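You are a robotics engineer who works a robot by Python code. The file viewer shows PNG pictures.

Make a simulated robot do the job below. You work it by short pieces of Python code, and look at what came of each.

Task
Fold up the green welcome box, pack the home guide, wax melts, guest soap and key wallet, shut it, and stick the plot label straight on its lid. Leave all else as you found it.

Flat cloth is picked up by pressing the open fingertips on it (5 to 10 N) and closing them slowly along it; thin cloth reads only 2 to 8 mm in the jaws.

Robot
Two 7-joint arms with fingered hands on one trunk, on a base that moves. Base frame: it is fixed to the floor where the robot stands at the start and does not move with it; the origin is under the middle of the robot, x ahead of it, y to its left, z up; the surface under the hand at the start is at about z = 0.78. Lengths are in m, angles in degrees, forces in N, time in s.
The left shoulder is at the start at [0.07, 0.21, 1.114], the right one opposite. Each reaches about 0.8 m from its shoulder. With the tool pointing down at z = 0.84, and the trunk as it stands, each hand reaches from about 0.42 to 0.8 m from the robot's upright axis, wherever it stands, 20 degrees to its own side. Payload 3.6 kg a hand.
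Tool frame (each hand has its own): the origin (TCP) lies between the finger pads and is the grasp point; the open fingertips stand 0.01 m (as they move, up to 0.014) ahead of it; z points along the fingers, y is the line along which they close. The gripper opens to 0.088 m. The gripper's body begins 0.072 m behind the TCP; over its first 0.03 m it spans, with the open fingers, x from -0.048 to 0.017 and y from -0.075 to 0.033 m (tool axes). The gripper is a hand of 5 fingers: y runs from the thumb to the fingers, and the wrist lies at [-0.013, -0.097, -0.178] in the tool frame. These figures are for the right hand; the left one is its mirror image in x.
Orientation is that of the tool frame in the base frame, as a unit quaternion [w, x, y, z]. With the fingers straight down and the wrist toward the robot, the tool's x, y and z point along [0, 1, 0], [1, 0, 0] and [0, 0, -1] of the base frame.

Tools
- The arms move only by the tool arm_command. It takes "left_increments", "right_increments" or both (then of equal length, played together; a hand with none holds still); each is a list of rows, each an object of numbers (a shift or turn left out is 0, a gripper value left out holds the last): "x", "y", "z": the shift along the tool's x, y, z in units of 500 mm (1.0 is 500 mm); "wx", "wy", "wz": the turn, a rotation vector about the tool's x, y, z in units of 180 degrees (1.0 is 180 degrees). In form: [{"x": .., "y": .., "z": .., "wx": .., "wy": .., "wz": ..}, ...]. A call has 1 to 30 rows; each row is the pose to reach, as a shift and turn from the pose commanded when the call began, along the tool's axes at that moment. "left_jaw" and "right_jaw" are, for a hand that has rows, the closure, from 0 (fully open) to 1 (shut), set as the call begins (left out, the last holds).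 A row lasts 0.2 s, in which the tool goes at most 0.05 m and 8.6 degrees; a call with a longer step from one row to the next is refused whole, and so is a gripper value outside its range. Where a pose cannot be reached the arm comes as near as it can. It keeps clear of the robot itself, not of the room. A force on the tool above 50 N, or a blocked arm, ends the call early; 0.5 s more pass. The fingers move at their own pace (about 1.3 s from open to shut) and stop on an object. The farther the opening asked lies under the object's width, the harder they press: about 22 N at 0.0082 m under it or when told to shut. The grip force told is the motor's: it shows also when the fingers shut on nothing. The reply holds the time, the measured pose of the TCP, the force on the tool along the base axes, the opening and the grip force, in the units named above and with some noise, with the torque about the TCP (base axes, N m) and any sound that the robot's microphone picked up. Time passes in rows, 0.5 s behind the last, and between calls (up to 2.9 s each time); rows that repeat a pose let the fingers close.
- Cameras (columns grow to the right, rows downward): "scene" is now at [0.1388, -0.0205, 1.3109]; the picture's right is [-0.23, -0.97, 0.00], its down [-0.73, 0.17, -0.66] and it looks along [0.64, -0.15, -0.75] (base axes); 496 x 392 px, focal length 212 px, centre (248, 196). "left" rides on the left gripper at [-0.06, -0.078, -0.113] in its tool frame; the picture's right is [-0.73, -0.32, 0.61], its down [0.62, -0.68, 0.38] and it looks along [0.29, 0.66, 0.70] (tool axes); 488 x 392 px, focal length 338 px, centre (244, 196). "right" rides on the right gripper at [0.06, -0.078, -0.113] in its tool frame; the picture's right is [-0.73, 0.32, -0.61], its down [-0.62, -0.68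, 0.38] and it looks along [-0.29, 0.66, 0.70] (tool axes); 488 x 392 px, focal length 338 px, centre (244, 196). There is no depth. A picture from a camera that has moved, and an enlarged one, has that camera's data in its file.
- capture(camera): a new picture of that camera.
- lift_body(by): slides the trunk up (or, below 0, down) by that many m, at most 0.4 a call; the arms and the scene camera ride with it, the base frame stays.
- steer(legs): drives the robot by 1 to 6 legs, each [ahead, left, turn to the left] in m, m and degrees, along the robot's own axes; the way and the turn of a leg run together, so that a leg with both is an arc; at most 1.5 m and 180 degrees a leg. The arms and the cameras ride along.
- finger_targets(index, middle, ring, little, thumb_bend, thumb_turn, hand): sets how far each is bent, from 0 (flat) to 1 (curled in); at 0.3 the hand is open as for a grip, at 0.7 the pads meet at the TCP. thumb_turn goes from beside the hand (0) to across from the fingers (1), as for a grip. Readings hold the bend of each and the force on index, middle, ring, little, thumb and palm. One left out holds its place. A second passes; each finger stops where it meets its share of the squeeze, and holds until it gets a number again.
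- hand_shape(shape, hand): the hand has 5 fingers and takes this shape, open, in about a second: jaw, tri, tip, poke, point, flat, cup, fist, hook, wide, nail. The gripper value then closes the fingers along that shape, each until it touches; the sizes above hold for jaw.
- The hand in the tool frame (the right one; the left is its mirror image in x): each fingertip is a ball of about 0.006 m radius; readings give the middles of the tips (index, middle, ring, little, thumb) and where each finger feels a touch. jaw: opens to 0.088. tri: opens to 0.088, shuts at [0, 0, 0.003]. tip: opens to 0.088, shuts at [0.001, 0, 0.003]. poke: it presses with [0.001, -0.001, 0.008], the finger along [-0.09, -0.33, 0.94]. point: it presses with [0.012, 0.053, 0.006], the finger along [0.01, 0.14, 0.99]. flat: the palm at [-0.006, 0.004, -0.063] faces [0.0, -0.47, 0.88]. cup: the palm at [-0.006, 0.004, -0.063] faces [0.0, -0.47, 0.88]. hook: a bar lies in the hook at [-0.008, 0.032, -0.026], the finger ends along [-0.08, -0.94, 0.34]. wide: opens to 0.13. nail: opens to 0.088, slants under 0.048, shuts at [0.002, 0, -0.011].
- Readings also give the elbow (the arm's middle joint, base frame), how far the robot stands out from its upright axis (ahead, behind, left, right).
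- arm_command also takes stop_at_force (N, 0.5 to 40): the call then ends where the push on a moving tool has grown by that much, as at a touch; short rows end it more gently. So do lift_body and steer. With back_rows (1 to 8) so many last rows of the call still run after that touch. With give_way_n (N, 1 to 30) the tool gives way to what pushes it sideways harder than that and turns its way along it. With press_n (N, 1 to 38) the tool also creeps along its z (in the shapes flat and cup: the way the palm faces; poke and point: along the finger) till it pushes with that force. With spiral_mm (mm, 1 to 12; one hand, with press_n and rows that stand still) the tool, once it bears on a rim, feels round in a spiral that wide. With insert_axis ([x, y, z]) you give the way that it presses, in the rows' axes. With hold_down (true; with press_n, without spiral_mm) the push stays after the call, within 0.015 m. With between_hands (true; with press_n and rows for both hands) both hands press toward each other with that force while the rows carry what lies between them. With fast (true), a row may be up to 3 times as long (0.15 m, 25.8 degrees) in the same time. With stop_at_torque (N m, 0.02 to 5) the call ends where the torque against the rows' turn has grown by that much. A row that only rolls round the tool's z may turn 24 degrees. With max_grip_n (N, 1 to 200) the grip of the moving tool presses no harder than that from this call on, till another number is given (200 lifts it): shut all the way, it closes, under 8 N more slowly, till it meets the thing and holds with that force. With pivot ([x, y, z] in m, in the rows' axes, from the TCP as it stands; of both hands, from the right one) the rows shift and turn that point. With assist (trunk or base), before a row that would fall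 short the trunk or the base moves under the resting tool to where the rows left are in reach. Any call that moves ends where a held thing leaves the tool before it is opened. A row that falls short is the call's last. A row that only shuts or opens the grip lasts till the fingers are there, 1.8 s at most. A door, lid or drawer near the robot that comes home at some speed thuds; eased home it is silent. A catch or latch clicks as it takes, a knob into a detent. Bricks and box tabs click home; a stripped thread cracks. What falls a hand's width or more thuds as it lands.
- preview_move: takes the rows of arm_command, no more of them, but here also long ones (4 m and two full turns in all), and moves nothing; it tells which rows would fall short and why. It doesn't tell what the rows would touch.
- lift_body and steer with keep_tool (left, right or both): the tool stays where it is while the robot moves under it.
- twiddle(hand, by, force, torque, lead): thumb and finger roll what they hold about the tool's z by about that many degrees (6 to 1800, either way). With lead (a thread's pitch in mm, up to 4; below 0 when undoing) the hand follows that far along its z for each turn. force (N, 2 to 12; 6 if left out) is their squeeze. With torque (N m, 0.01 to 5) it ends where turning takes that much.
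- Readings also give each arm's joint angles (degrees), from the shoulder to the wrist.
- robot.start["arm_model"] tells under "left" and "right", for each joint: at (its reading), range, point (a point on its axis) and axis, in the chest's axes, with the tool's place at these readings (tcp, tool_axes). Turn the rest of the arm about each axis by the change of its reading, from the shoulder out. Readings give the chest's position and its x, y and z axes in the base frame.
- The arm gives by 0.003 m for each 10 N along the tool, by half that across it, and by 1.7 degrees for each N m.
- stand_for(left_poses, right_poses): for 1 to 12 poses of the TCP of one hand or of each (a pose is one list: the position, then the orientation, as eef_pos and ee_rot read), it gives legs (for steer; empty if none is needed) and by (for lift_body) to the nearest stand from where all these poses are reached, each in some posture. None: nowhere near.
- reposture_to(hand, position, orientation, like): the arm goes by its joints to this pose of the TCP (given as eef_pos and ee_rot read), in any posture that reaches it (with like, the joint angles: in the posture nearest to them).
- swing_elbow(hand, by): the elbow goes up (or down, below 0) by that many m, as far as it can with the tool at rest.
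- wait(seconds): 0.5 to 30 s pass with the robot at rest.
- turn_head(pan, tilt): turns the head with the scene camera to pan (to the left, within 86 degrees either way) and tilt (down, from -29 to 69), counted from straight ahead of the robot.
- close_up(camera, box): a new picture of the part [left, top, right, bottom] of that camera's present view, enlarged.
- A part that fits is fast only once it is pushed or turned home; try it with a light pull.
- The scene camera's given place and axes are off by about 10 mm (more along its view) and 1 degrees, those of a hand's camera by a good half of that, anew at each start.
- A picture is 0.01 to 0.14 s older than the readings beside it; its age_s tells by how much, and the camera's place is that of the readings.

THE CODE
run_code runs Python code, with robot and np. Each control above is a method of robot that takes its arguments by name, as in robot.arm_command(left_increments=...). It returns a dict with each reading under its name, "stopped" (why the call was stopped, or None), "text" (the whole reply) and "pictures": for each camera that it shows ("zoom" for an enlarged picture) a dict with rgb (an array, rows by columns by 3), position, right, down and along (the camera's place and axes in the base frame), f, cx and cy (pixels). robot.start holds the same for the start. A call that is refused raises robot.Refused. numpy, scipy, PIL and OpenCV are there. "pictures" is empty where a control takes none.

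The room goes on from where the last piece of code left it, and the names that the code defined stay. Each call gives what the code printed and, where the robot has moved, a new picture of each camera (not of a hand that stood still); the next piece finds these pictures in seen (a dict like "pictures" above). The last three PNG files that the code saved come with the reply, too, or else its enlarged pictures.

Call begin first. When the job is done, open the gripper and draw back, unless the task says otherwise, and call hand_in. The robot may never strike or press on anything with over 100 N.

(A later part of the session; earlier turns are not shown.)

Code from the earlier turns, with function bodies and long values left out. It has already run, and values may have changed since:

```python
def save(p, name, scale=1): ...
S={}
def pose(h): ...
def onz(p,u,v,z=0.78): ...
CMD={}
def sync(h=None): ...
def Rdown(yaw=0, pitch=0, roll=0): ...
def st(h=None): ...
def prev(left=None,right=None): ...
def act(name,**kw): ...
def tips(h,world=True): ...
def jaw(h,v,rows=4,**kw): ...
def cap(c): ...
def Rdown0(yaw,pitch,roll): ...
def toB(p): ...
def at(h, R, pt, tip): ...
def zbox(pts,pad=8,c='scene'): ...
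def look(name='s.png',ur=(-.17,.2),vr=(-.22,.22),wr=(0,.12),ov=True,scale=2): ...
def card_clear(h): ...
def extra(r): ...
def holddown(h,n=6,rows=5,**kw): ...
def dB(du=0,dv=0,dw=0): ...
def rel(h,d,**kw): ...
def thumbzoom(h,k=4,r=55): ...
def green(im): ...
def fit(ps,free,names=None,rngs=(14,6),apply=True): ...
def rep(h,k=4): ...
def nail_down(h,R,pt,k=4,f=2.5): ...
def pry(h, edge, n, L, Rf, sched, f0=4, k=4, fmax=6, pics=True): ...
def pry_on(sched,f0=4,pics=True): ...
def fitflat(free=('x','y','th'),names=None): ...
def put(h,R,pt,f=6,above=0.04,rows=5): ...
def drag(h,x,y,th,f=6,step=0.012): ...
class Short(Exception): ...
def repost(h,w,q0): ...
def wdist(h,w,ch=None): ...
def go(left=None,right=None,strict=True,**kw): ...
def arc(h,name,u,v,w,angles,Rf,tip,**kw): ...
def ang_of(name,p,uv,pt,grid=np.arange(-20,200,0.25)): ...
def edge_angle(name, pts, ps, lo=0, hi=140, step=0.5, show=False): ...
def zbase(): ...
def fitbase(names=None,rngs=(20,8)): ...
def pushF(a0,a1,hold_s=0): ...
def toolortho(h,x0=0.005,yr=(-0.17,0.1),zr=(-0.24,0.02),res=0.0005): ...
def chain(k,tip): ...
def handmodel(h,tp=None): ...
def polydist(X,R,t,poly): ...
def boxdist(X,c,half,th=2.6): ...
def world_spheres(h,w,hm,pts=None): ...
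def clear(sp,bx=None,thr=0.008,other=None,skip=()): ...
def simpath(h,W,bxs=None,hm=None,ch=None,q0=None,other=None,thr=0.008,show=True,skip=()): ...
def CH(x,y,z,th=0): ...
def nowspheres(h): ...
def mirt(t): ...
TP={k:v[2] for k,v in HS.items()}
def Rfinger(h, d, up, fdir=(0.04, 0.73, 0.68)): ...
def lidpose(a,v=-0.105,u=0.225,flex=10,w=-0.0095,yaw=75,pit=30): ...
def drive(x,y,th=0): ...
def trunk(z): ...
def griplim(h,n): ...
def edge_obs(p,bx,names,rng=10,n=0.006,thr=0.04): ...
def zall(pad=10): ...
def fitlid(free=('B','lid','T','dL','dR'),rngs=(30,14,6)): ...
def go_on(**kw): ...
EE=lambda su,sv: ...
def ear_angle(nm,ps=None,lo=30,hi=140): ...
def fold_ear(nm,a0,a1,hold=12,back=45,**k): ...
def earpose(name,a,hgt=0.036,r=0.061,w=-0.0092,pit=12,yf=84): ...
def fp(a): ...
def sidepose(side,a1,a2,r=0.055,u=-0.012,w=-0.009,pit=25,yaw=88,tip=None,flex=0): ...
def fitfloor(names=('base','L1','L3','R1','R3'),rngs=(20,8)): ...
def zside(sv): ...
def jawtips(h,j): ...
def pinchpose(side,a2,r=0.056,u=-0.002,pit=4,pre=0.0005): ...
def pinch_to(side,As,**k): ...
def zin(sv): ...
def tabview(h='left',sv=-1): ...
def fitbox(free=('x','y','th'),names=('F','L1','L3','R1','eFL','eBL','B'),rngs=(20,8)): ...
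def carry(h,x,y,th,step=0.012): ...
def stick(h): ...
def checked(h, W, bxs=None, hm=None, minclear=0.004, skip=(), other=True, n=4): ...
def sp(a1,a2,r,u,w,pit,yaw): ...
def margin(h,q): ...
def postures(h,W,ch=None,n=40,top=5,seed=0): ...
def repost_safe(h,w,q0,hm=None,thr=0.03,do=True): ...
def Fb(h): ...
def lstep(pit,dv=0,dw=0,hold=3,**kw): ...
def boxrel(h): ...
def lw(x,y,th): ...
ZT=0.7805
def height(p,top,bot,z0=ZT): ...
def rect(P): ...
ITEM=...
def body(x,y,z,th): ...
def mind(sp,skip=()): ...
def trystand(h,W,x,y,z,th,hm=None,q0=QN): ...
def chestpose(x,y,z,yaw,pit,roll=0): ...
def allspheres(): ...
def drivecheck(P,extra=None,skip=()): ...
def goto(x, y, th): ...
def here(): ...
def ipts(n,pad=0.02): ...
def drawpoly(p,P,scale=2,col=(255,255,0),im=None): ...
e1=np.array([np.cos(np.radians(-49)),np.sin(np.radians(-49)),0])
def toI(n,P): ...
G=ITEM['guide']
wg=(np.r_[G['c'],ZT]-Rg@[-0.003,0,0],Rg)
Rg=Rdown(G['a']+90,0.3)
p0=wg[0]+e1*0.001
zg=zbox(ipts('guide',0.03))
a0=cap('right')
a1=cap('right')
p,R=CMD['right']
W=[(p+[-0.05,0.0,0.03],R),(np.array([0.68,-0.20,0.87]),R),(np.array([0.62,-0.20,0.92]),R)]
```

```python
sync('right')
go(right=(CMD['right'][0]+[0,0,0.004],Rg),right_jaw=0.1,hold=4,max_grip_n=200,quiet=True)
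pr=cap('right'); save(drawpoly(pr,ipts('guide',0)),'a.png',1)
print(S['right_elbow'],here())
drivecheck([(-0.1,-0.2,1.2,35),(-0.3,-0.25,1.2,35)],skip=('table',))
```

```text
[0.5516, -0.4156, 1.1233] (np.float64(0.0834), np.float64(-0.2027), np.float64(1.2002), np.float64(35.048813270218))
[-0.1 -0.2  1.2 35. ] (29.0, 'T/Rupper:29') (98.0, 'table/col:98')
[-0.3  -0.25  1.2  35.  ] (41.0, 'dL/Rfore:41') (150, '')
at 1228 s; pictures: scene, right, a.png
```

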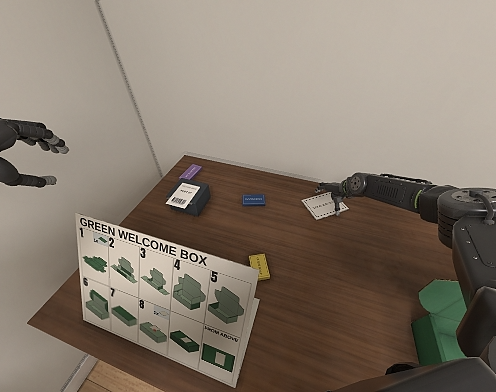

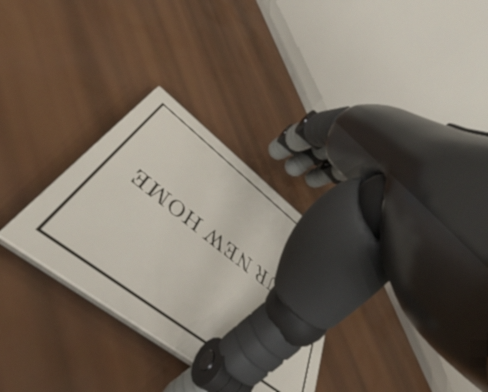

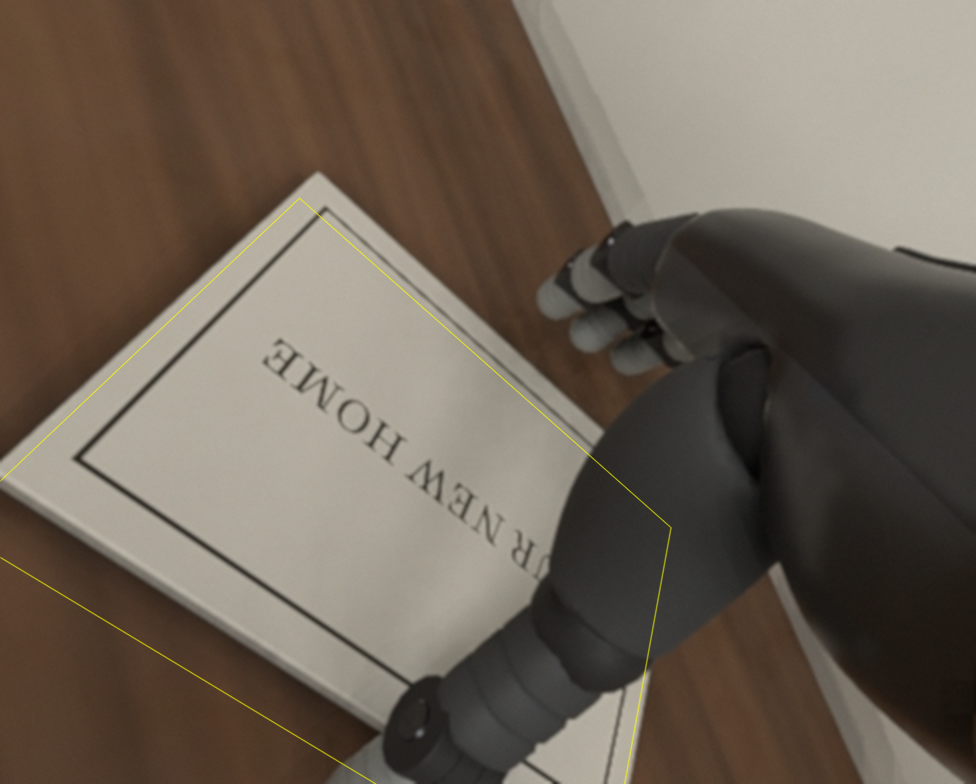

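```python
c0=onz(pr,319/2,172/2,ZT+0.0045); c1=onz(pr,-4/2,474/2,ZT+0.0045); print(toI('guide',c0),toI('guide',c1))
e2=Rg[:,1].copy(); e2[2]=0
ITEM['guide']['c']=ITEM['guide']['c']+e2[:2]*0.006
p0=np.r_[ITEM['guide']['c'],ZT]-Rg@[-0.002,0,0]
go(right=(p0+[0,0,0.008],Rg),right_jaw=0.12,step=0.004,hold=3,quiet=True)
r=go(right=(p0+[0,0,-0.005],Rg),step=0.001,stop_at_force=2.5,quiet=True)
r=jaw('right',0.3,rows=10,press_n=2,max_grip_n=4); sync('right'); st('right')
drivecheck([(-0.1,-0.19,1.2,35)],skip=('table',))
goto(-0.1,-0.19,here()[3]); st('right')
ITEM['guide']['c']=pose('right')[0][:2]
```

```text
[-0.0754  0.065   0.0045] [-0.0753 -0.0425  0.0045]
  > stopped in row 12 (right hand): the force on the tool changed by as much as was asked; the commanded pose now lies on the row's line, as far along as the tool got
right: p=[ 0.841  -0.2164  0.784 ] dcmd=[0. 0. 0.]mm/0.0deg F=[-1.2, -0.7, 2.1] ff=[1.8, 3.0, 0.9, 0.1, 3.2, 0.0] gap=0.1039 q=[66.3, 51.0, -99.8, 48.8, 113.9, -22.7, -23.2]
[-0.1  -0.19  1.2  35.  ] (36.0, 'T/Rupper:36') (98.0, 'table/col:98')
at [-0.1017 -0.1878  1.1993] 35.2
right: p=[ 0.6559 -0.2005  0.7847] dcmd=[0. 0. 0.]mm/0.0deg F=[-0.5, 0.4, 4.0] ff=[4.0, 4.3, 0.6, 0.0, 4.7, 0.0] gap=0.1019 q=[66.1, 51.1, -99.5, 48.9, 114.1, -22.3, -23.5]
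at 1237 s; pictures: scene, right, left
```

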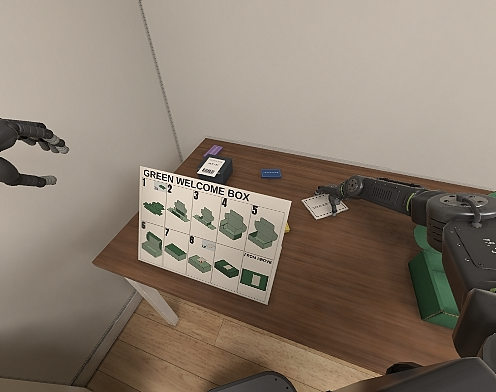

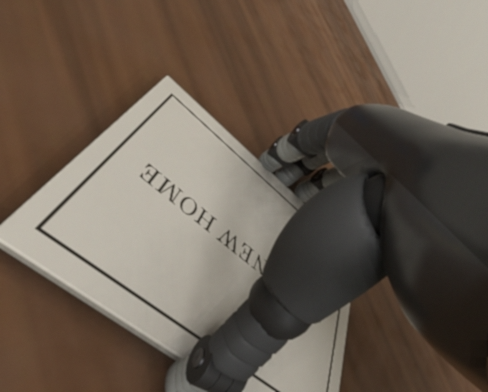

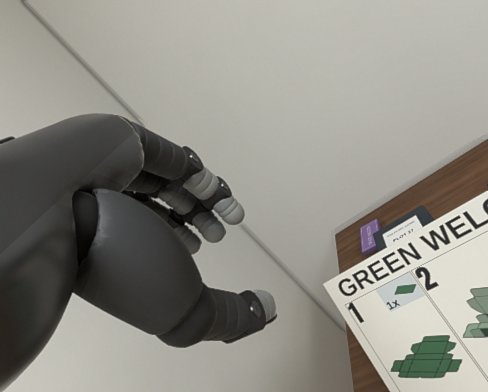

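```python
p,R=CMD['right']
W=[(np.array([0.635,-0.235,p[2]]),Rdown(25,0.3)),(np.array([0.605,-0.265,p[2]]),Rdown(2.6,0.3))]
simpath('right',W,thr=0.08,other=nowspheres('left'),skip=('table',)); print([wdist('right',w) for w in W])
```

```text
0 [  82   55 -129   66   67  -14   52] e=0 dL/fore:53
1 [  75   63 -115   80   38  -37   90] e=0 dL/fore:57
[np.float64(0.53413333103767), np.float64(0.4956337842422789)]
at 1237 s; pictures: none, as the robot has not moved
```

```python
go_on(right=W,step=0.008,astep=3,hold=1,press_n=2); sync('right')
ITEM['guide']['c']=pose('right')[0][:2]; ITEM['guide']['a']=-87.4
pr=cap('right'); save(drawpoly(pr,ipts('guide',0)),'a.png',1)
drivecheck([(-0.3,-0.205,1.2,35.2),(-0.47,-0.22,1.2,35.2)],skip=('table',))
```

```text
right: p=[ 0.6054 -0.2655  0.7848] dcmd=[0. 0. 0.]mm/0.0deg F=[0.6, 1.1, 1.9] ff=[3.6, 2.8, 0.5, 0.0, 4.4, 0.1] gap=0.1018 q=[71.6, 64.5, -110.0, 80.8, 37.2, -38.5, 87.8]
[-0.3   -0.205  1.2   35.2  ] (70.0, 'dL/Rfore:70') (127.0, 'drawers/base:127')
[-0.47 -0.22  1.2  35.2 ] (87.0, 'card/Rcam:87') (132.0, 'drawers/base:132')
at 1240 s; pictures: scene, right, a.png
```

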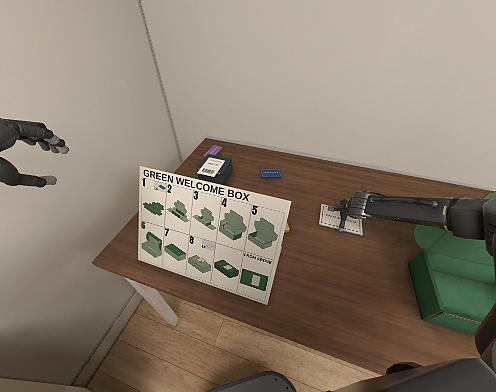

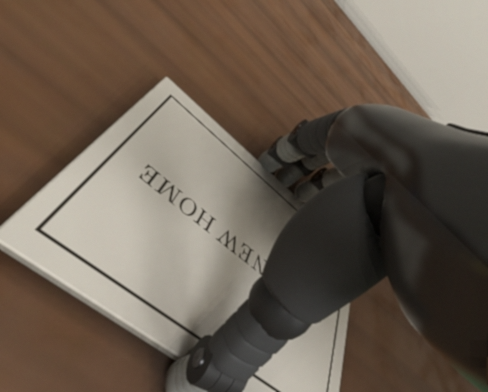

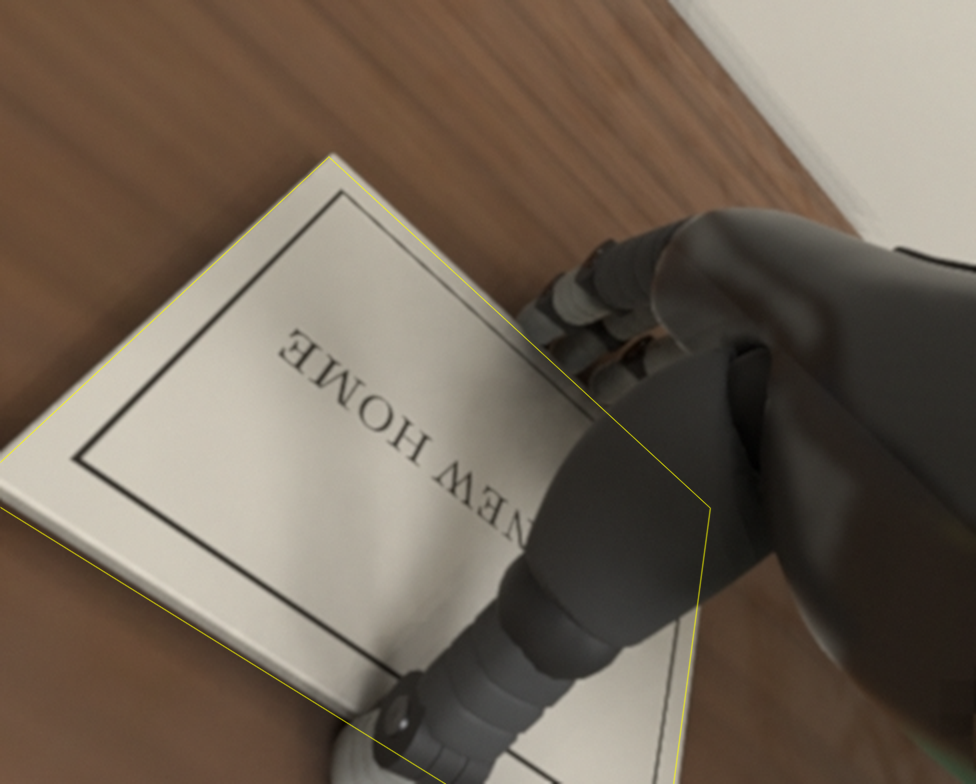

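```python
goto(-0.45,-0.22,here()[3]); st('right')
ITEM['guide']['c']=pose('right')[0][:2]
zg=zbox(ipts('guide',0.07)); im=drawpoly(zg,ipts('guide',0))
E=np.array([[0.176+(-0.25-y)*0.0454,y,ZT] for y in(-0.15,-0.45)])
im=drawpoly(zg,E,im=im,col=(0,255,255)); save(im,'a.png',1)
```

```text
at [-0.4529 -0.2165  1.1982] 35.6
right: p=[ 0.2544 -0.2909  0.7852] dcmd=[0. 0. 0.]mm/0.0deg F=[-0.3, 0.0, 3.3] ff=[3.0, 1.7, 1.2, 0.1, 3.5, 0.0] gap=0.0984 q=[71.6, 64.5, -110.0, 80.8, 37.0, -38.6, 87.9]
at 1243 s; pictures: scene, right, left, a.png
```

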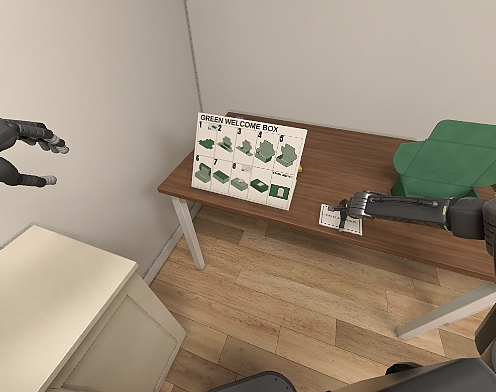

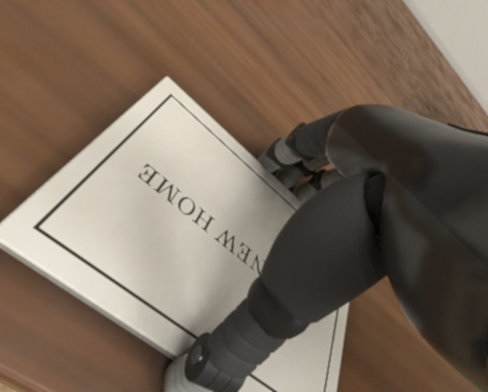

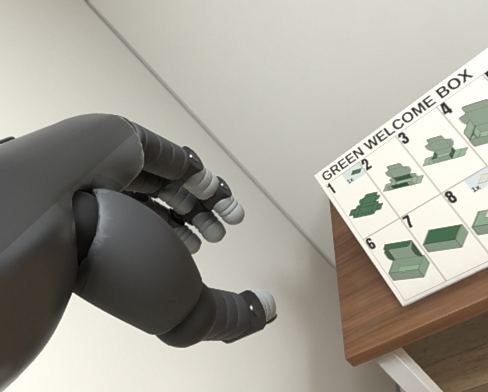

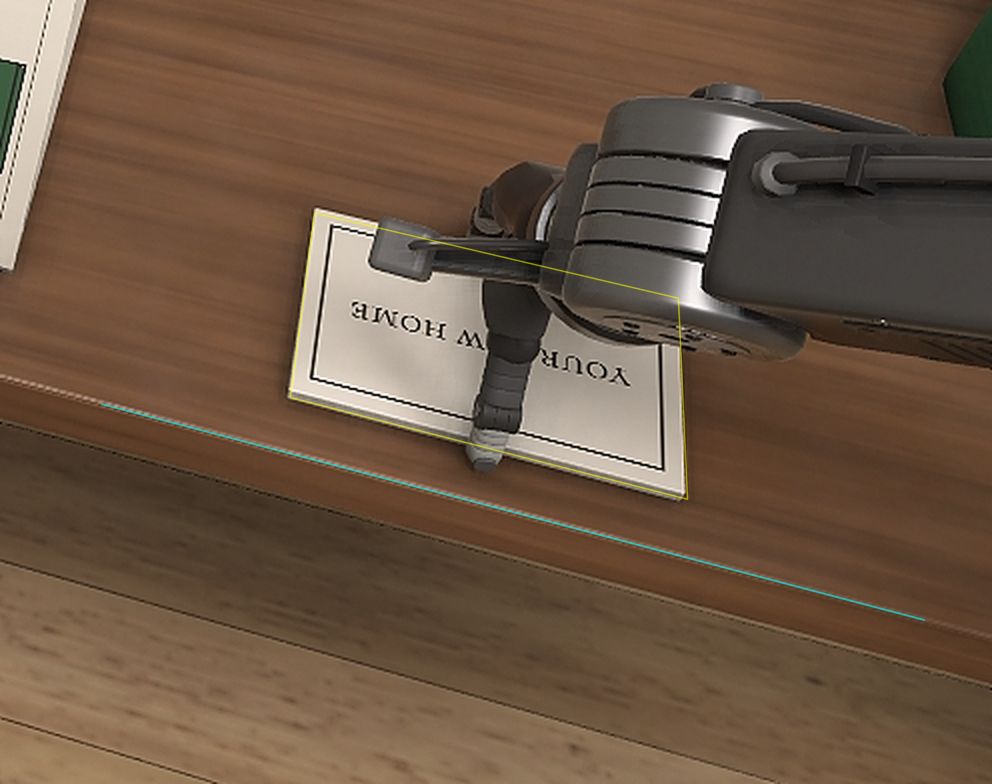

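```python
sync('right'); p,R=CMD['right']
r=jaw('right',0.14,rows=5,max_grip_n=200); sync('right'); st('right')
print(np.round(toI('guide',tips('right')),4))
t=tips('right'); dz=(ZT+0.0062)-t[1][2]; print(dz)
ex=np.array([np.cos(np.radians(2.6)),np.sin(np.radians(2.6)),0])
p=CMD['right'][0]+[0,0,dz]
# the far edge is at the finger tips minus their radius
far=np.mean(t[:2,0])-0.0055; want=0.178+0.105-0.034
print(far,want)
go(right=[(p,R),(p-ex*(far-want)*0.7,R)],step=0.004,hold=2)
ITEM['guide']['c']=np.array([np.mean(tips('right')[:2,0])-0.0055-0.0525,pose('right')[0][1]])
zg=zbox(ipts('guide',0.07)); im=drawpoly(zg,ipts('guide',0))
im=drawpoly(zg,E,im=im,col=(0,255,255)); save(im,'a.png',1)
```

```text
right: p=[ 0.2543 -0.291   0.7855] dcmd=[0. 0. 0.]mm/0.0deg F=[-0.1, -0.9, 0.1] ff=[0.0, 0.1, 0.0, 0.1, 0.0, 0.1] gap=0.1122 q=[71.6, 64.6, -109.9, 81.1, 37.1, -38.7, 87.9]
[[-0.0054  0.0612  0.0106]
 [ 0.0092  0.0614  0.0095]
 [ 0.0226  0.0618  0.0125]
 [ 0.0362  0.0583  0.0294]
 [ 0.0013 -0.0637  0.0104]]
-0.0033477522117515424
0.3102463178515729 0.24899999999999997
right: p=[ 0.2124 -0.2931  0.7816] dcmd=[ 0.9283 -0.1552 -0.5522]mm/0.0deg F=[0.4, 0.2, 0.4] ff=[0.2, 0.1, 0.0, 0.1, 0.1, 0.0] gap=0.1124 q=[68.9, 69.0, -108.5, 91.9, 29.1, -43.9, 95.3]
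at 1248 s; pictures: scene, right, a.png
```

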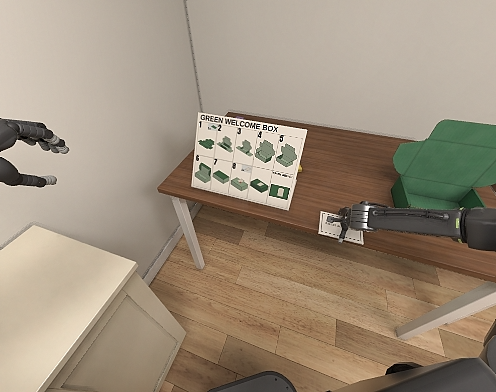

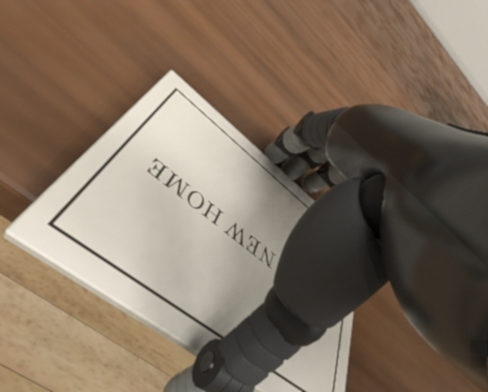

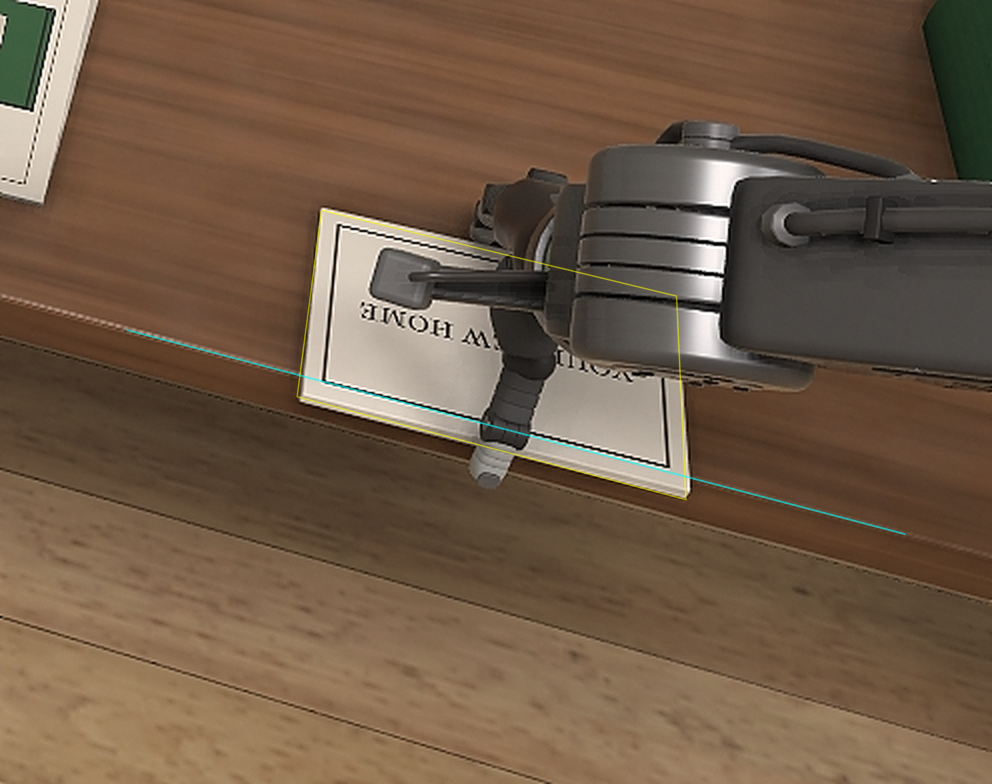

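```python
p,R=CMD['right']
go(right=(p-ex*0.019,R),step=0.003,hold=2,quiet=True)
ITEM['guide']['c']=np.array([np.mean(tips('right')[:2,0])-0.0055-0.0525+0.001,pose('right')[0][1]])
p,R=CMD['right']
go(right=[(p+ex*0.003,R),(p+ex*0.003+[0,0,0.02],R)],step=0.004,quiet=True)
go(right=(p+[0,-0.03,0.12],Rdown(15,5)),step=0.02)
zg=zbox(ipts('guide',0.07)); im=drawpoly(zg,ipts('guide',0))
im=drawpoly(zg,E,im=im,col=(0,255,255)); save(im,'a.png',1); print(ITEM['guide'])
hmJ=handmodel('right',TP['jaw'])
for pit in (90,80,70):
    wp=(np.array([0.160,-0.295,ZT+0.002]),Rdown(2.6,pit))
    for stn in [(-0.45,-0.22,1.05,0),(-0.45,-0.22,0.95,0),(-0.45,-0.22,1.1,10),(-0.4,-0.22,1.05,10),(-0.45,-0.3,1.05,10),(-0.45,-0.3,1.05,20)]:
        print(pit,trystand('right',[(wp[0]-ex*0.08,wp[1]),wp],*stn,hmJ))
```

```text
right: p=[ 0.1934 -0.3228  0.9012] dcmd=[ 0.9087  1.0067 -0.9522]mm/0.2deg F=[-0.4, 0.7, 0.1] ff=[0.1, 0.0, 0.0, 0.1, 0.0, 0.0] gap=0.1123 q=[76.6, 89.7, -101.1, 111.7, 37.0, -43.2, 70.6]
{'c': array([ 0.197 , -0.2917]), 'l': (0.148, 0.105, 0.0045), 'a': -87.4}
90 {'st': (-0.45, -0.22, 1.05, 0), 'wd': np.float64(0.529), 'arm': (150, ''), 'body': (150, ''), 'mg': 4, 'q': array([ 11, -19,   6,  68, -21,  49,   1])}
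90 {'st': (-0.45, -0.22, 0.95, 0), 'wd': np.float64(0.465), 'arm': (150, ''), 'body': (150, ''), 'mg': 37, 'q': array([  20,   14,  -39,   90, -115,  -44,  124])}
90 {'st': (-0.45, -0.22, 1.1, 10), 'wd': np.float64(0.539), 'arm': (150, ''), 'body': (150, ''), 'mg': 15, 'q': array([  14,   14,  -34,   63, -132,  -65,  147])}
90 {'st': (-0.4, -0.22, 1.05, 10), 'wd': np.float64(0.47), 'arm': (150, ''), 'body': (150, ''), 'mg': 13, 'q': array([   8,   24,  -41,   88, -118,  -63,  130])}
90 {'st': (-0.45, -0.3, 1.05, 10), 'wd': np.float64(0.523), 'arm': (150, ''), 'body': (150, ''), 'mg': 16, 'q': array([  20,   11,  -45,   70, -120,  -64,  131])}
90 {'st': (-0.45, -0.3, 1.05, 20), 'wd': np.float64(0.497), 'arm': (150, ''), 'body': (150, ''), 'mg': 3, 'q': array([  18,   25,  -49,   80, -105,  -73,  124])}
80 {'st': (-0.45, -0.22, 1.05, 0), 'wd': np.float64(0.497), 'arm': (150, ''), 'body': (150, ''), 'mg': 34, 'q': array([  17,   11,  -39,   80, -118,  -44,  130])}
80 {'st': (-0.45, -0.22, 0.95, 0), 'wd': np.float64(0.436), 'arm': (150, ''), 'body': (150, ''), 'mg': 30, 'q': array([ 26,  22, -48,  98, -85, -46, 104])}
80 {'st': (-0.45, -0.22, 1.1, 10), 'wd': np.float64(0.505), 'arm': (150, ''), 'body': (150, ''), 'mg': 23, 'q': array([  12,   19,  -38,   76, -115,  -55,  134])}
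80 {'st': (-0.4, -0.22, 1.05, 10), 'wd': np.float64(0.437), 'arm': (150, ''), 'body': (150, ''), 'mg': 11, 'q': array([ 12,  32, -50,  98, -96, -64, 117])}
80 {'st': (-0.45, -0.3, 1.05, 10), 'wd': np.float64(0.492), 'arm': (150, ''), 'body': (150, ''), 'mg': 16, 'q': array([ 22,  17, -52,  81, -98, -61, 116])}
80 {'st': (-0.45, -0.3, 1.05, 20), 'wd': np.float64(0.464), 'arm': (150, ''), 'body': (150, ''), 'mg': 3, 'q': array([ 20,  31, -54,  90, -89, -71, 113])}
70 {'st': (-0.45, -0.22, 1.05, 0), 'wd': np.float64(0.468), 'arm': (150, ''), 'body': (150, ''), 'mg': 33, 'q': array([ 20,  18, -47,  89, -88, -43, 109])}
70 {'st': (-0.45, -0.22, 0.95, 0), 'wd': np.float64(0.412), 'arm': (150, ''), 'body': (150, ''), 'mg': 18, 'q': array([ 36,  29, -59, 105, -60, -56,  92])}
70 {'st': (-0.45, -0.22, 1.1, 10), 'wd': np.float64(0.475), 'arm': (150, ''), 'body': (150, ''), 'mg': 21, 'q': array([ 15,  27, -47,  87, -91, -54, 118])}
70 {'st': (-0.4, -0.22, 1.05, 10), 'wd': np.float64(0.406), 'arm': (150, ''), 'body': (150, ''), 'mg': 6, 'q': array([ 19,  39, -60, 106, -76, -67, 106])}
70 {'st': (-0.45, -0.3, 1.05, 10), 'wd': np.float64(0.464), 'arm': (150, ''), 'body': (150, ''), 'mg': 11, 'q': array([ 27,  23, -60,  90, -76, -63, 104])}
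70 {'st': (-0.45, -0.3, 1.05, 20), 'wd': np.float64(0.435), 'arm': (150, ''), 'body': (150, ''), 'mg': 3, 'q': array([ 21,  34, -55,  98, -74, -70, 104])}
at 1253 s; pictures: scene, right, a.png
```

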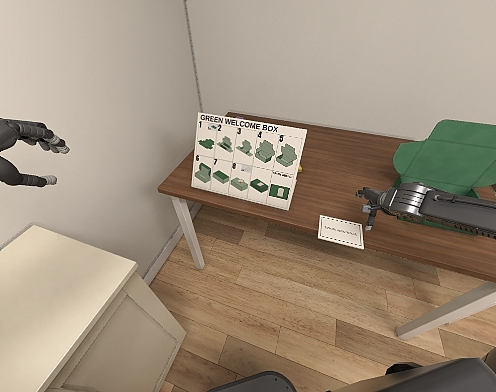

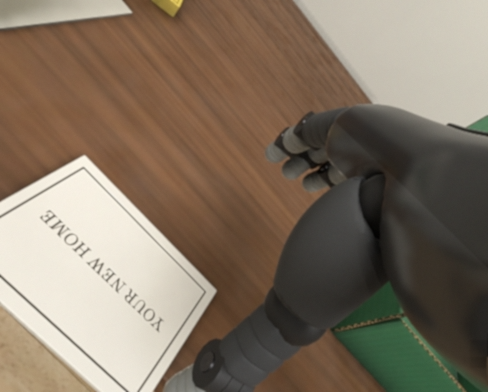

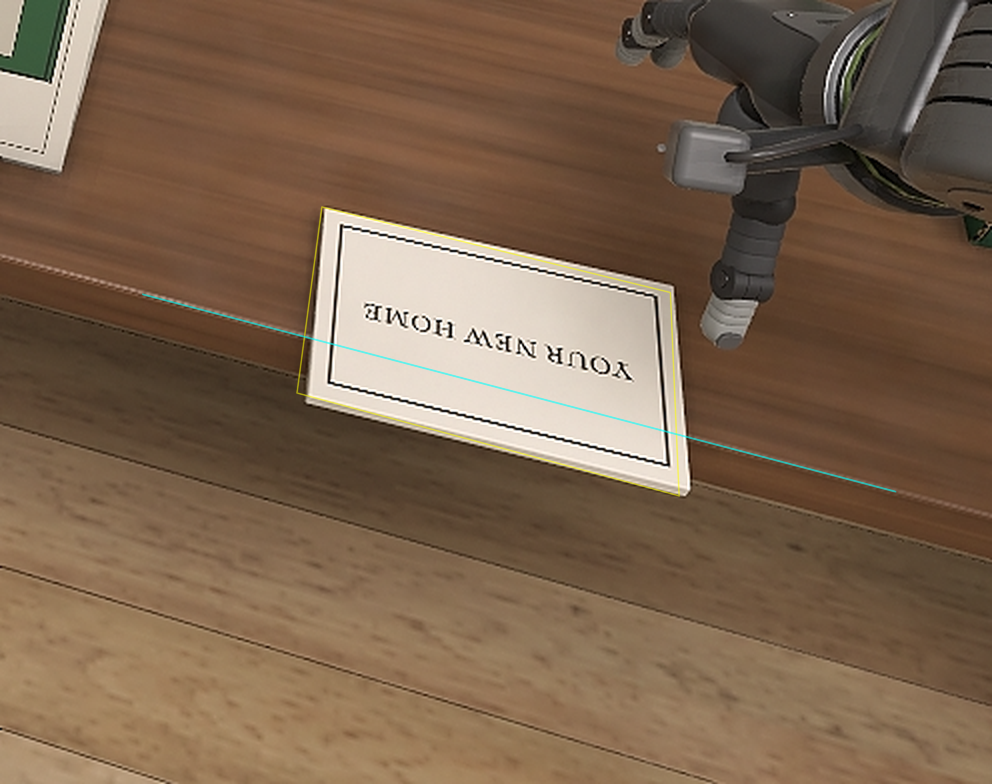

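```python
ITEM['guide']['c']=np.array([0.198,-0.294]); ITEM['guide']['a']=-86.3
act('hand_shape',shape='jaw',hand='right')
w1=chestpose(0.55,-0.2,-0.2,5,20); print(w1[0])
simpath('right',[w1],thr=0.08)
go(right=w1,step=0.03,right_jaw=0.7)
drivecheck([(-0.45,-0.22,1.2,0),(-0.45,-0.22,1.05,0)])
```

```text
[ 0.1108 -0.0604  0.999 ]
0 [ 83  61 -95 122  26 -58  77] e=0 
right: p=[ 0.1102 -0.0614  0.9972] dcmd=[-0.6201 -0.983  -1.8   ]mm/0.5deg F=[1.0, 0.0, 0.8] ff=[0.1, 0.1, 0.0, 0.1, 0.0, 0.1] gap=0.0278 q=[86.9, 61.7, -99.4, 123.2, 25.3, -57.7, 79.8]
[-0.45 -0.22  1.2   0.  ] (141.0, 'card/Rlittletip:141') (141.0, 'drawers/base:141')
[-0.45 -0.22  1.05  0.  ] (92.0, 'table/Rmiddletip:92') (150, '')
at 1257 s; pictures: scene, right
```

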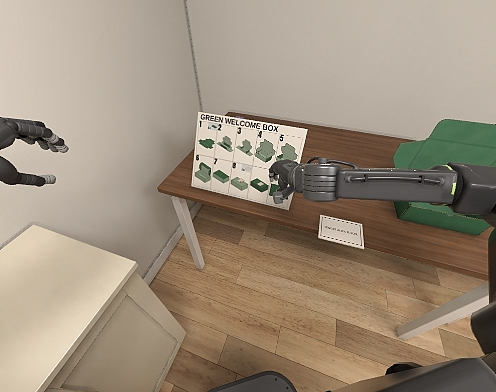

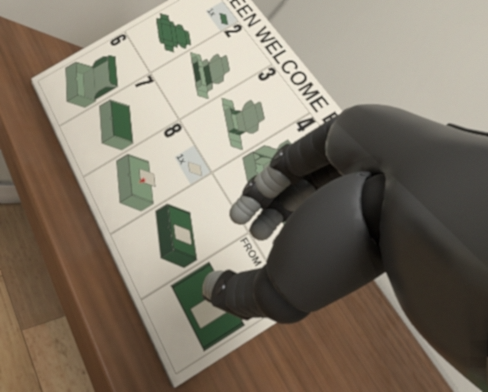

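```python
goto(-0.45,-0.22,0)
act('lift_body',by=-0.15)
act('turn_head',pan=-5,tilt=40)
sync()
YAW=3.7; eg=np.array([np.cos(np.radians(YAW)),np.sin(np.radians(YAW)),0])
near=np.r_[ITEM['guide']['c'],ZT+0.00225]-eg*0.0525
Rp=Rdown(YAW,80)
wp=at('right',Rp,near+eg*0.015,[-0.002,0,0.003])
W=[(np.array([0.07,-0.35,0.85]),Rdown(YAW,35)),(np.array([0.07,-0.32,0.82]),Rdown(YAW,50)),(np.array([0.08,-0.3,0.80]),Rdown(YAW,65)),(wp[0]-eg*0.06,Rp),wp]
simpath('right',W,thr=0.04); print([wdist('right',w) for w in W])
prev(right=W)
```

```text
at [-0.4494 -0.2224  1.1991] -0.3
0 [  77   51 -100  131   -3  -77   95] e=0 
1 [ 53  44 -90 125 -34 -78  95] e=0 
2 [ 46  37 -91 111 -59 -78 105] e=0 
3 [ 39  31 -86  93 -81 -78 119] e=0 
4 [ 43  25 -85  80 -79 -73 125] e=0 table/index2:26 table/indextip:19 table/little2:35 table/littletip:30 table/middle2:26 table/middletip:19 table/ring2:28 table/ringtip:21 table/thumb2:24 table/thumbtip:15
[np.float64(0.29955247123011003), np.float64(0.329865295524922), np.float64(0.38578537124023826), np.float64(0.45313701929425443), np.float64(0.4944490007960735)]
every row is in reach
right fingertips at the last pose, as now bent (base frame): [[0.164, -0.289, 0.802], [0.165, -0.303, 0.802], [0.163, -0.317, 0.802], [0.154, -0.33, 0.806], [0.157, -0.294, 0.764]]
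at 1263 s; pictures: scene, right, left
```

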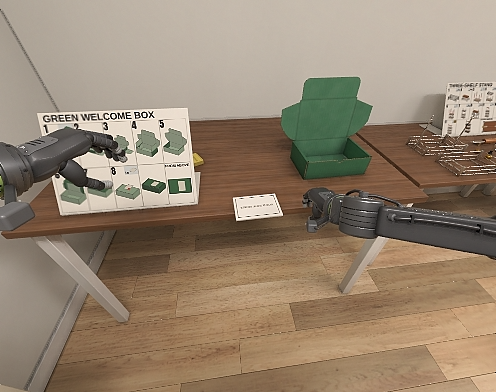

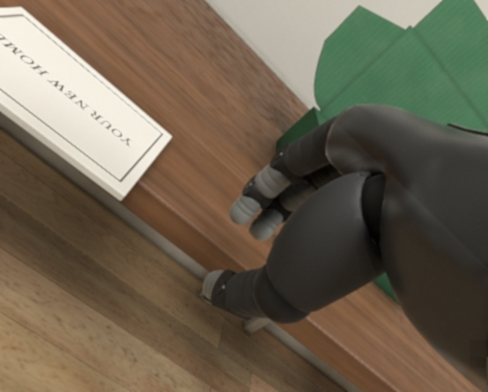

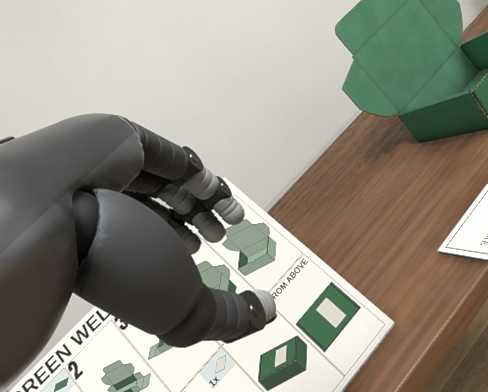

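```python
for w in W[:-1]:
    go(right=w,step=0.02,astep=5,right_jaw=0.72)
pr=cap('right'); save(drawpoly(pr,ipts('guide',0)),'a.png',1)
print(S['right_fingertips'],S['right_elbow'])
```

```text
right: p=[ 0.0688 -0.3487  0.8514] dcmd=[-1.2  1.3  1.4]mm/0.4deg F=[-0.1, -0.1, 0.4] ff=[0.0, 0.1, 0.0, 0.0, 0.0, 0.1] gap=0.027 q=[77.0, 51.2, -99.5, 131.9, -3.2, -76.6, 95.2]
right: p=[ 0.0712 -0.3187  0.8193] dcmd=[ 1.2  1.3 -0.7]mm/0.0deg F=[-1.1, 0.2, -0.2] ff=[0.1, 0.0, 0.0, 0.1, 0.0, 0.1] gap=0.0269 q=[60.6, 44.0, -97.7, 125.1, -32.6, -81.1, 99.4]
right: p=[ 0.0808 -0.2989  0.7998] dcmd=[ 0.8  1.1 -0.2]mm/0.2deg F=[-0.9, -0.7, -0.1] ff=[0.0, 0.0, 0.0, 0.1, 0.1, 0.0] gap=0.0269 q=[45.4, 37.4, -90.5, 111.5, -59.1, -77.9, 104.7]
right: p=[ 0.0971 -0.2984  0.7834] dcmd=[-0.5259  0.0867  0.1291]mm/0.3deg F=[0.7, -0.1, 0.2] ff=[0.0, 0.1, 0.1, 0.0, 0.0, 0.1] gap=0.0269 q=[35.5, 30.9, -82.3, 93.7, -83.7, -75.5, 118.2]
[[0.0051, 0.0169, 0.0027], [-0.0093, 0.0178, 0.0036], [-0.0222, 0.0186, -0.0002], [-0.0355, 0.0207, -0.0092], [-0.0001, -0.0199, 0.0022]] [-0.2198, -0.5649, 0.8229]
at 1268 s; pictures: scene, right, a.png
```

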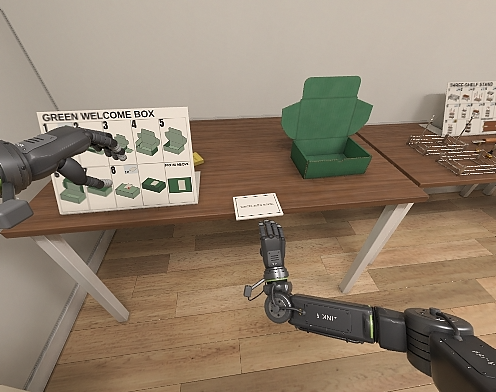

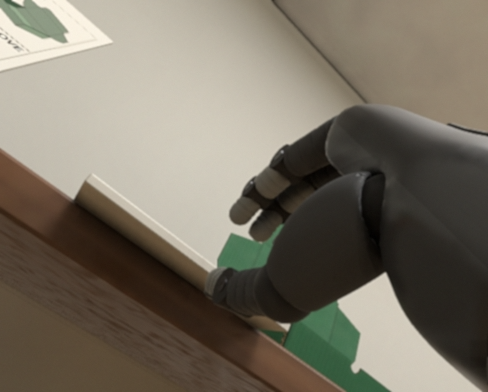

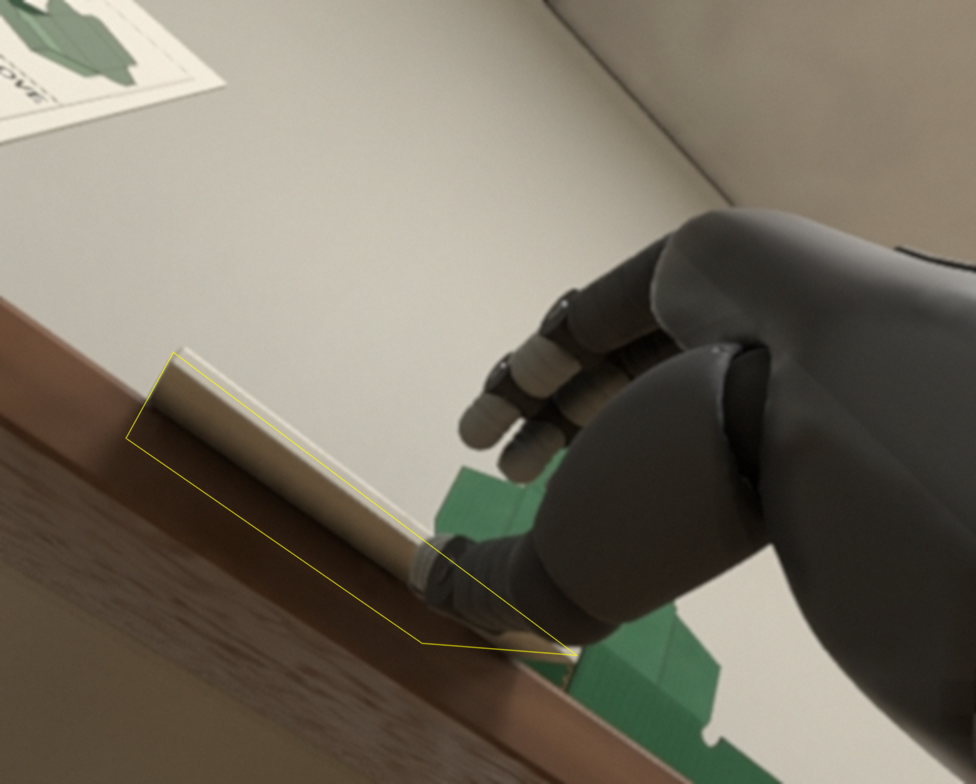

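```python
r=go(right=(wp[0]+eg*0.001+[0,0,0.0005],Rp),step=0.005,hold=1,stop_at_force=3)
print(np.round(toI('guide',tips('right')),4))
jaw('right',0.86,rows=4,max_grip_n=18); print(S['right_finger_gap'],np.round(toI('guide',tips('right')),4))
jaw('right',1.0,rows=6); st('right'); print(S['right_grip_force'],np.round(toI('guide',tips('right')),4),S['right_touch'])
zg=zbox(ipts('guide',0.05)); save(zg,'a.png',2)
```

```text
right: p=[ 0.1593 -0.2932  0.7833] dcmd=[ 0.8012  1.3503 -0.4709]mm/0.2deg F=[-0.9, -0.3, 0.2] ff=[0.0, 0.0, 0.0, 0.1, 0.0, 0.0] gap=0.0269 q=[35.7, 24.3, -72.9, 80.8, -87.3, -65.5, 124.1]
[[-0.0084 -0.033   0.019 ]
 [ 0.006  -0.0319  0.0197]
 [ 0.0189 -0.0355  0.0211]
 [ 0.0322 -0.044   0.0247]
 [-0.0032 -0.0398 -0.0172]]
0.0126 [[-0.0081 -0.033   0.0137]
 [ 0.0067 -0.0337  0.0132]
 [ 0.0205 -0.0368  0.0154]
 [ 0.0321 -0.0459  0.0179]
 [-0.0028 -0.0392 -0.0089]]
right: p=[ 0.1594 -0.2935  0.7842] dcmd=[0.9012 1.0503 0.4291]mm/0.3deg F=[0.2, 0.9, 2.6] ff=[11.5, 3.4, 2.6, 2.3, 16.7, 0.0] gap=0.0003 q=[35.8, 24.3, -73.0, 80.9, -87.3, -65.4, 123.9]
18.0 [[-0.0069 -0.0347  0.0075]
 [ 0.0067 -0.0347  0.0095]
 [ 0.0205 -0.0373  0.0089]
 [ 0.0334 -0.0476  0.0088]
 [-0.0029 -0.0367 -0.0048]] [[0.0047, 0.0018, 0.005], [-0.0082, 0.0025, 0.0035], [-0.0234, 0.0012, 0.001], [-0.036, -0.0013, -0.0103], [-0.0001, -0.004, 0.0026]]
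at 1275 s; pictures: scene, right, a.png
```

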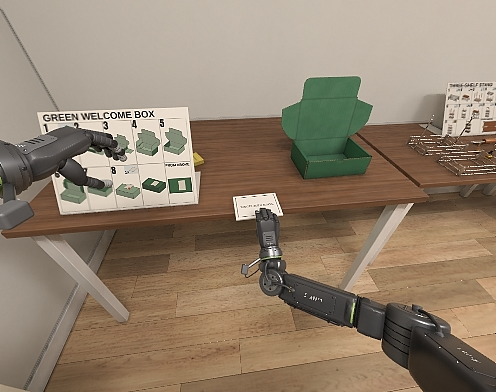

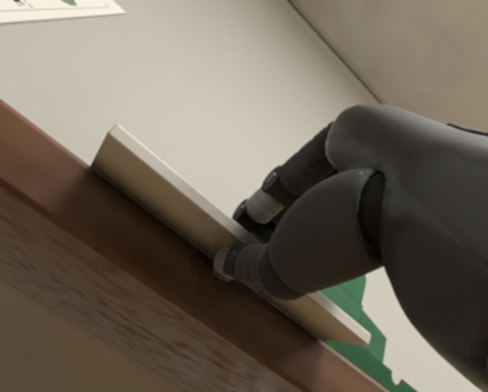

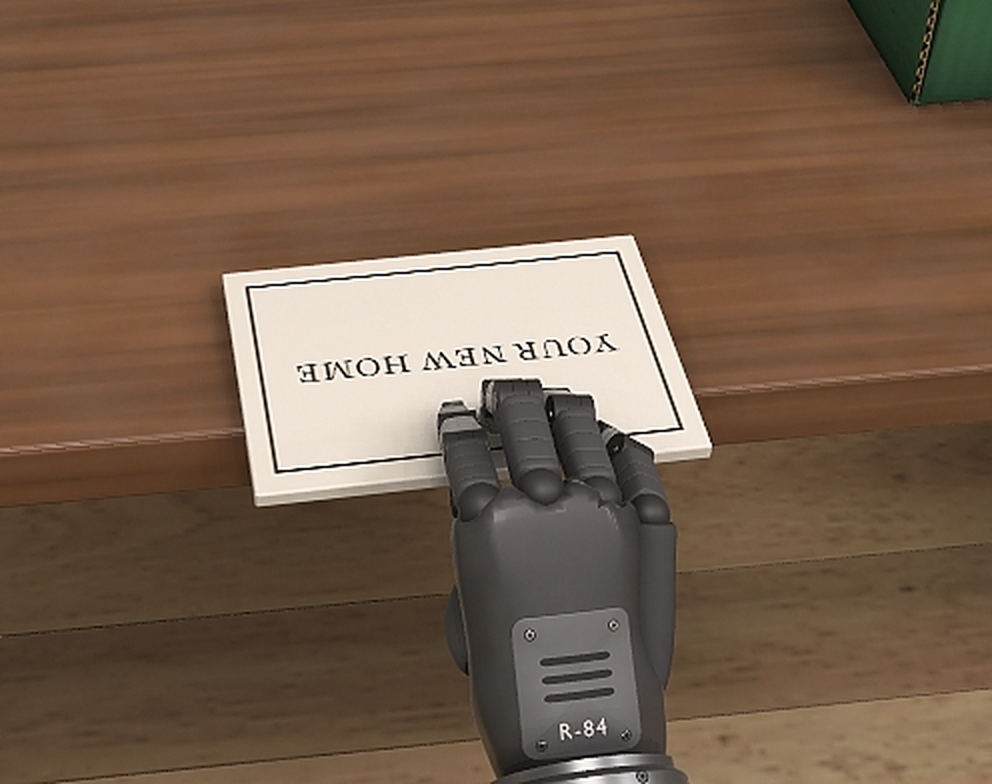

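```python
p,R=CMD['right']
go_on(right=(p+[0,0,0.03],R),step=0.005,hold=2)
a0=cap('right'); act('wait',seconds=4); a1=cap('right')
save(np.hstack([a0['rgb'],a1['rgb']]),'a.png',1); st('right')
W=[(np.array([0.18,-0.32,0.86]),Rdown(YAW,65)),(np.array([0.2,-0.36,0.90]),Rdown(YAW,50)),(np.array([0.21,-0.40,0.94]),Rdown(YAW,35))]
simpath('right',W,thr=0.04); print([wdist('right',w) for w in W])
```

```text
right: p=[ 0.1586 -0.2932  0.8132] dcmd=[ 0.1012  1.3503 -0.5709]mm/0.2deg F=[0.5, 0.2, 0.1] ff=[12.5, 2.5, 0.6, 0.9, 17.4, 0.0] gap=0.0003 q=[36.3, 26.2, -70.9, 87.2, -84.0, -63.4, 118.7]
right: p=[ 0.1585 -0.2932  0.813 ] dcmd=[ 0.0012  1.3503 -0.7709]mm/0.1deg F=[0.2, 0.9, 0.4] ff=[12.9, 1.8, 1.5, 1.2, 17.9, 0.1] gap=0.0003 q=[36.3, 26.2, -70.9, 87.2, -84.1, -63.4, 118.7]
0 [ 40  33 -63 102 -53 -53  95] e=0 
1 [ 51  40 -60 107 -16 -54  75] e=0 
2 [ 65  45 -61 104  18 -58  59] e=0 
[np.float64(0.4231726221678053), np.float64(0.4034940159252397), np.float64(0.4135611615574349)]
at 1281 s; pictures: scene, right, a.png
```

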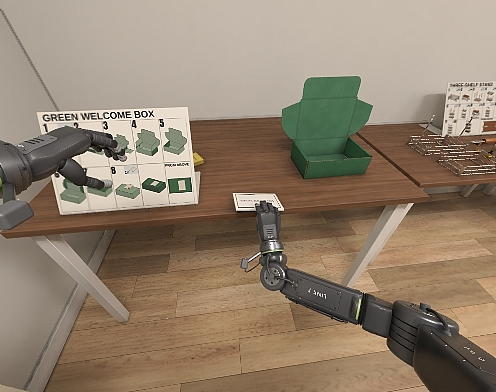

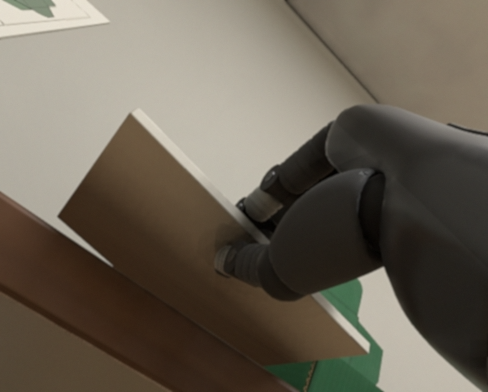

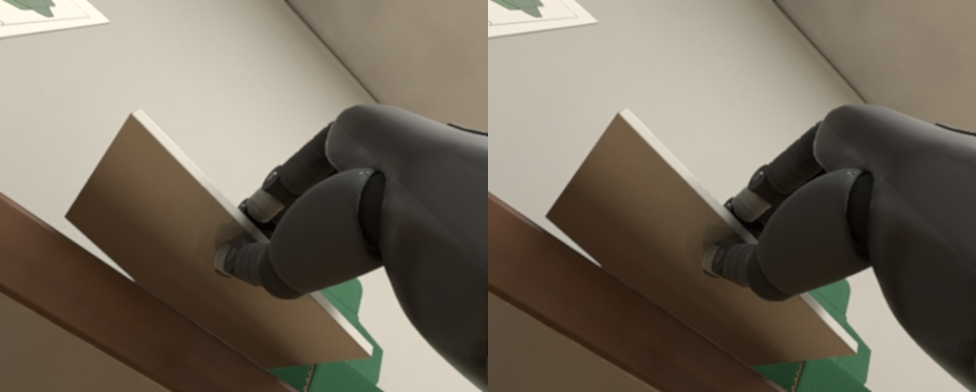

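```python
go_on(right=W,step=0.02,astep=6,hold=2)
act('turn_head',pan=-15,tilt=35)
pr=cap('right'); save(pr,'a.png',2)
p=pose('right')[0]
zg=zbox([p+d for d in([-.05,-.1,-.1],[.1,.1,.05],[-.05,.1,-.1],[.1,-.1,.05])]); save(zg,'b.png',2)
```

```text
right: p=[ 0.2111 -0.3998  0.9403] dcmd=[1.1 0.2 0.3]mm/0.2deg F=[0.4, 0.7, -0.5] ff=[12.9, 0.8, 2.0, 1.3, 17.1, 0.0] gap=0.0003 q=[66.6, 45.4, -61.9, 104.7, 18.5, -58.5, 59.7]
at 1284 s; pictures: scene, right, a.png, b.png
```

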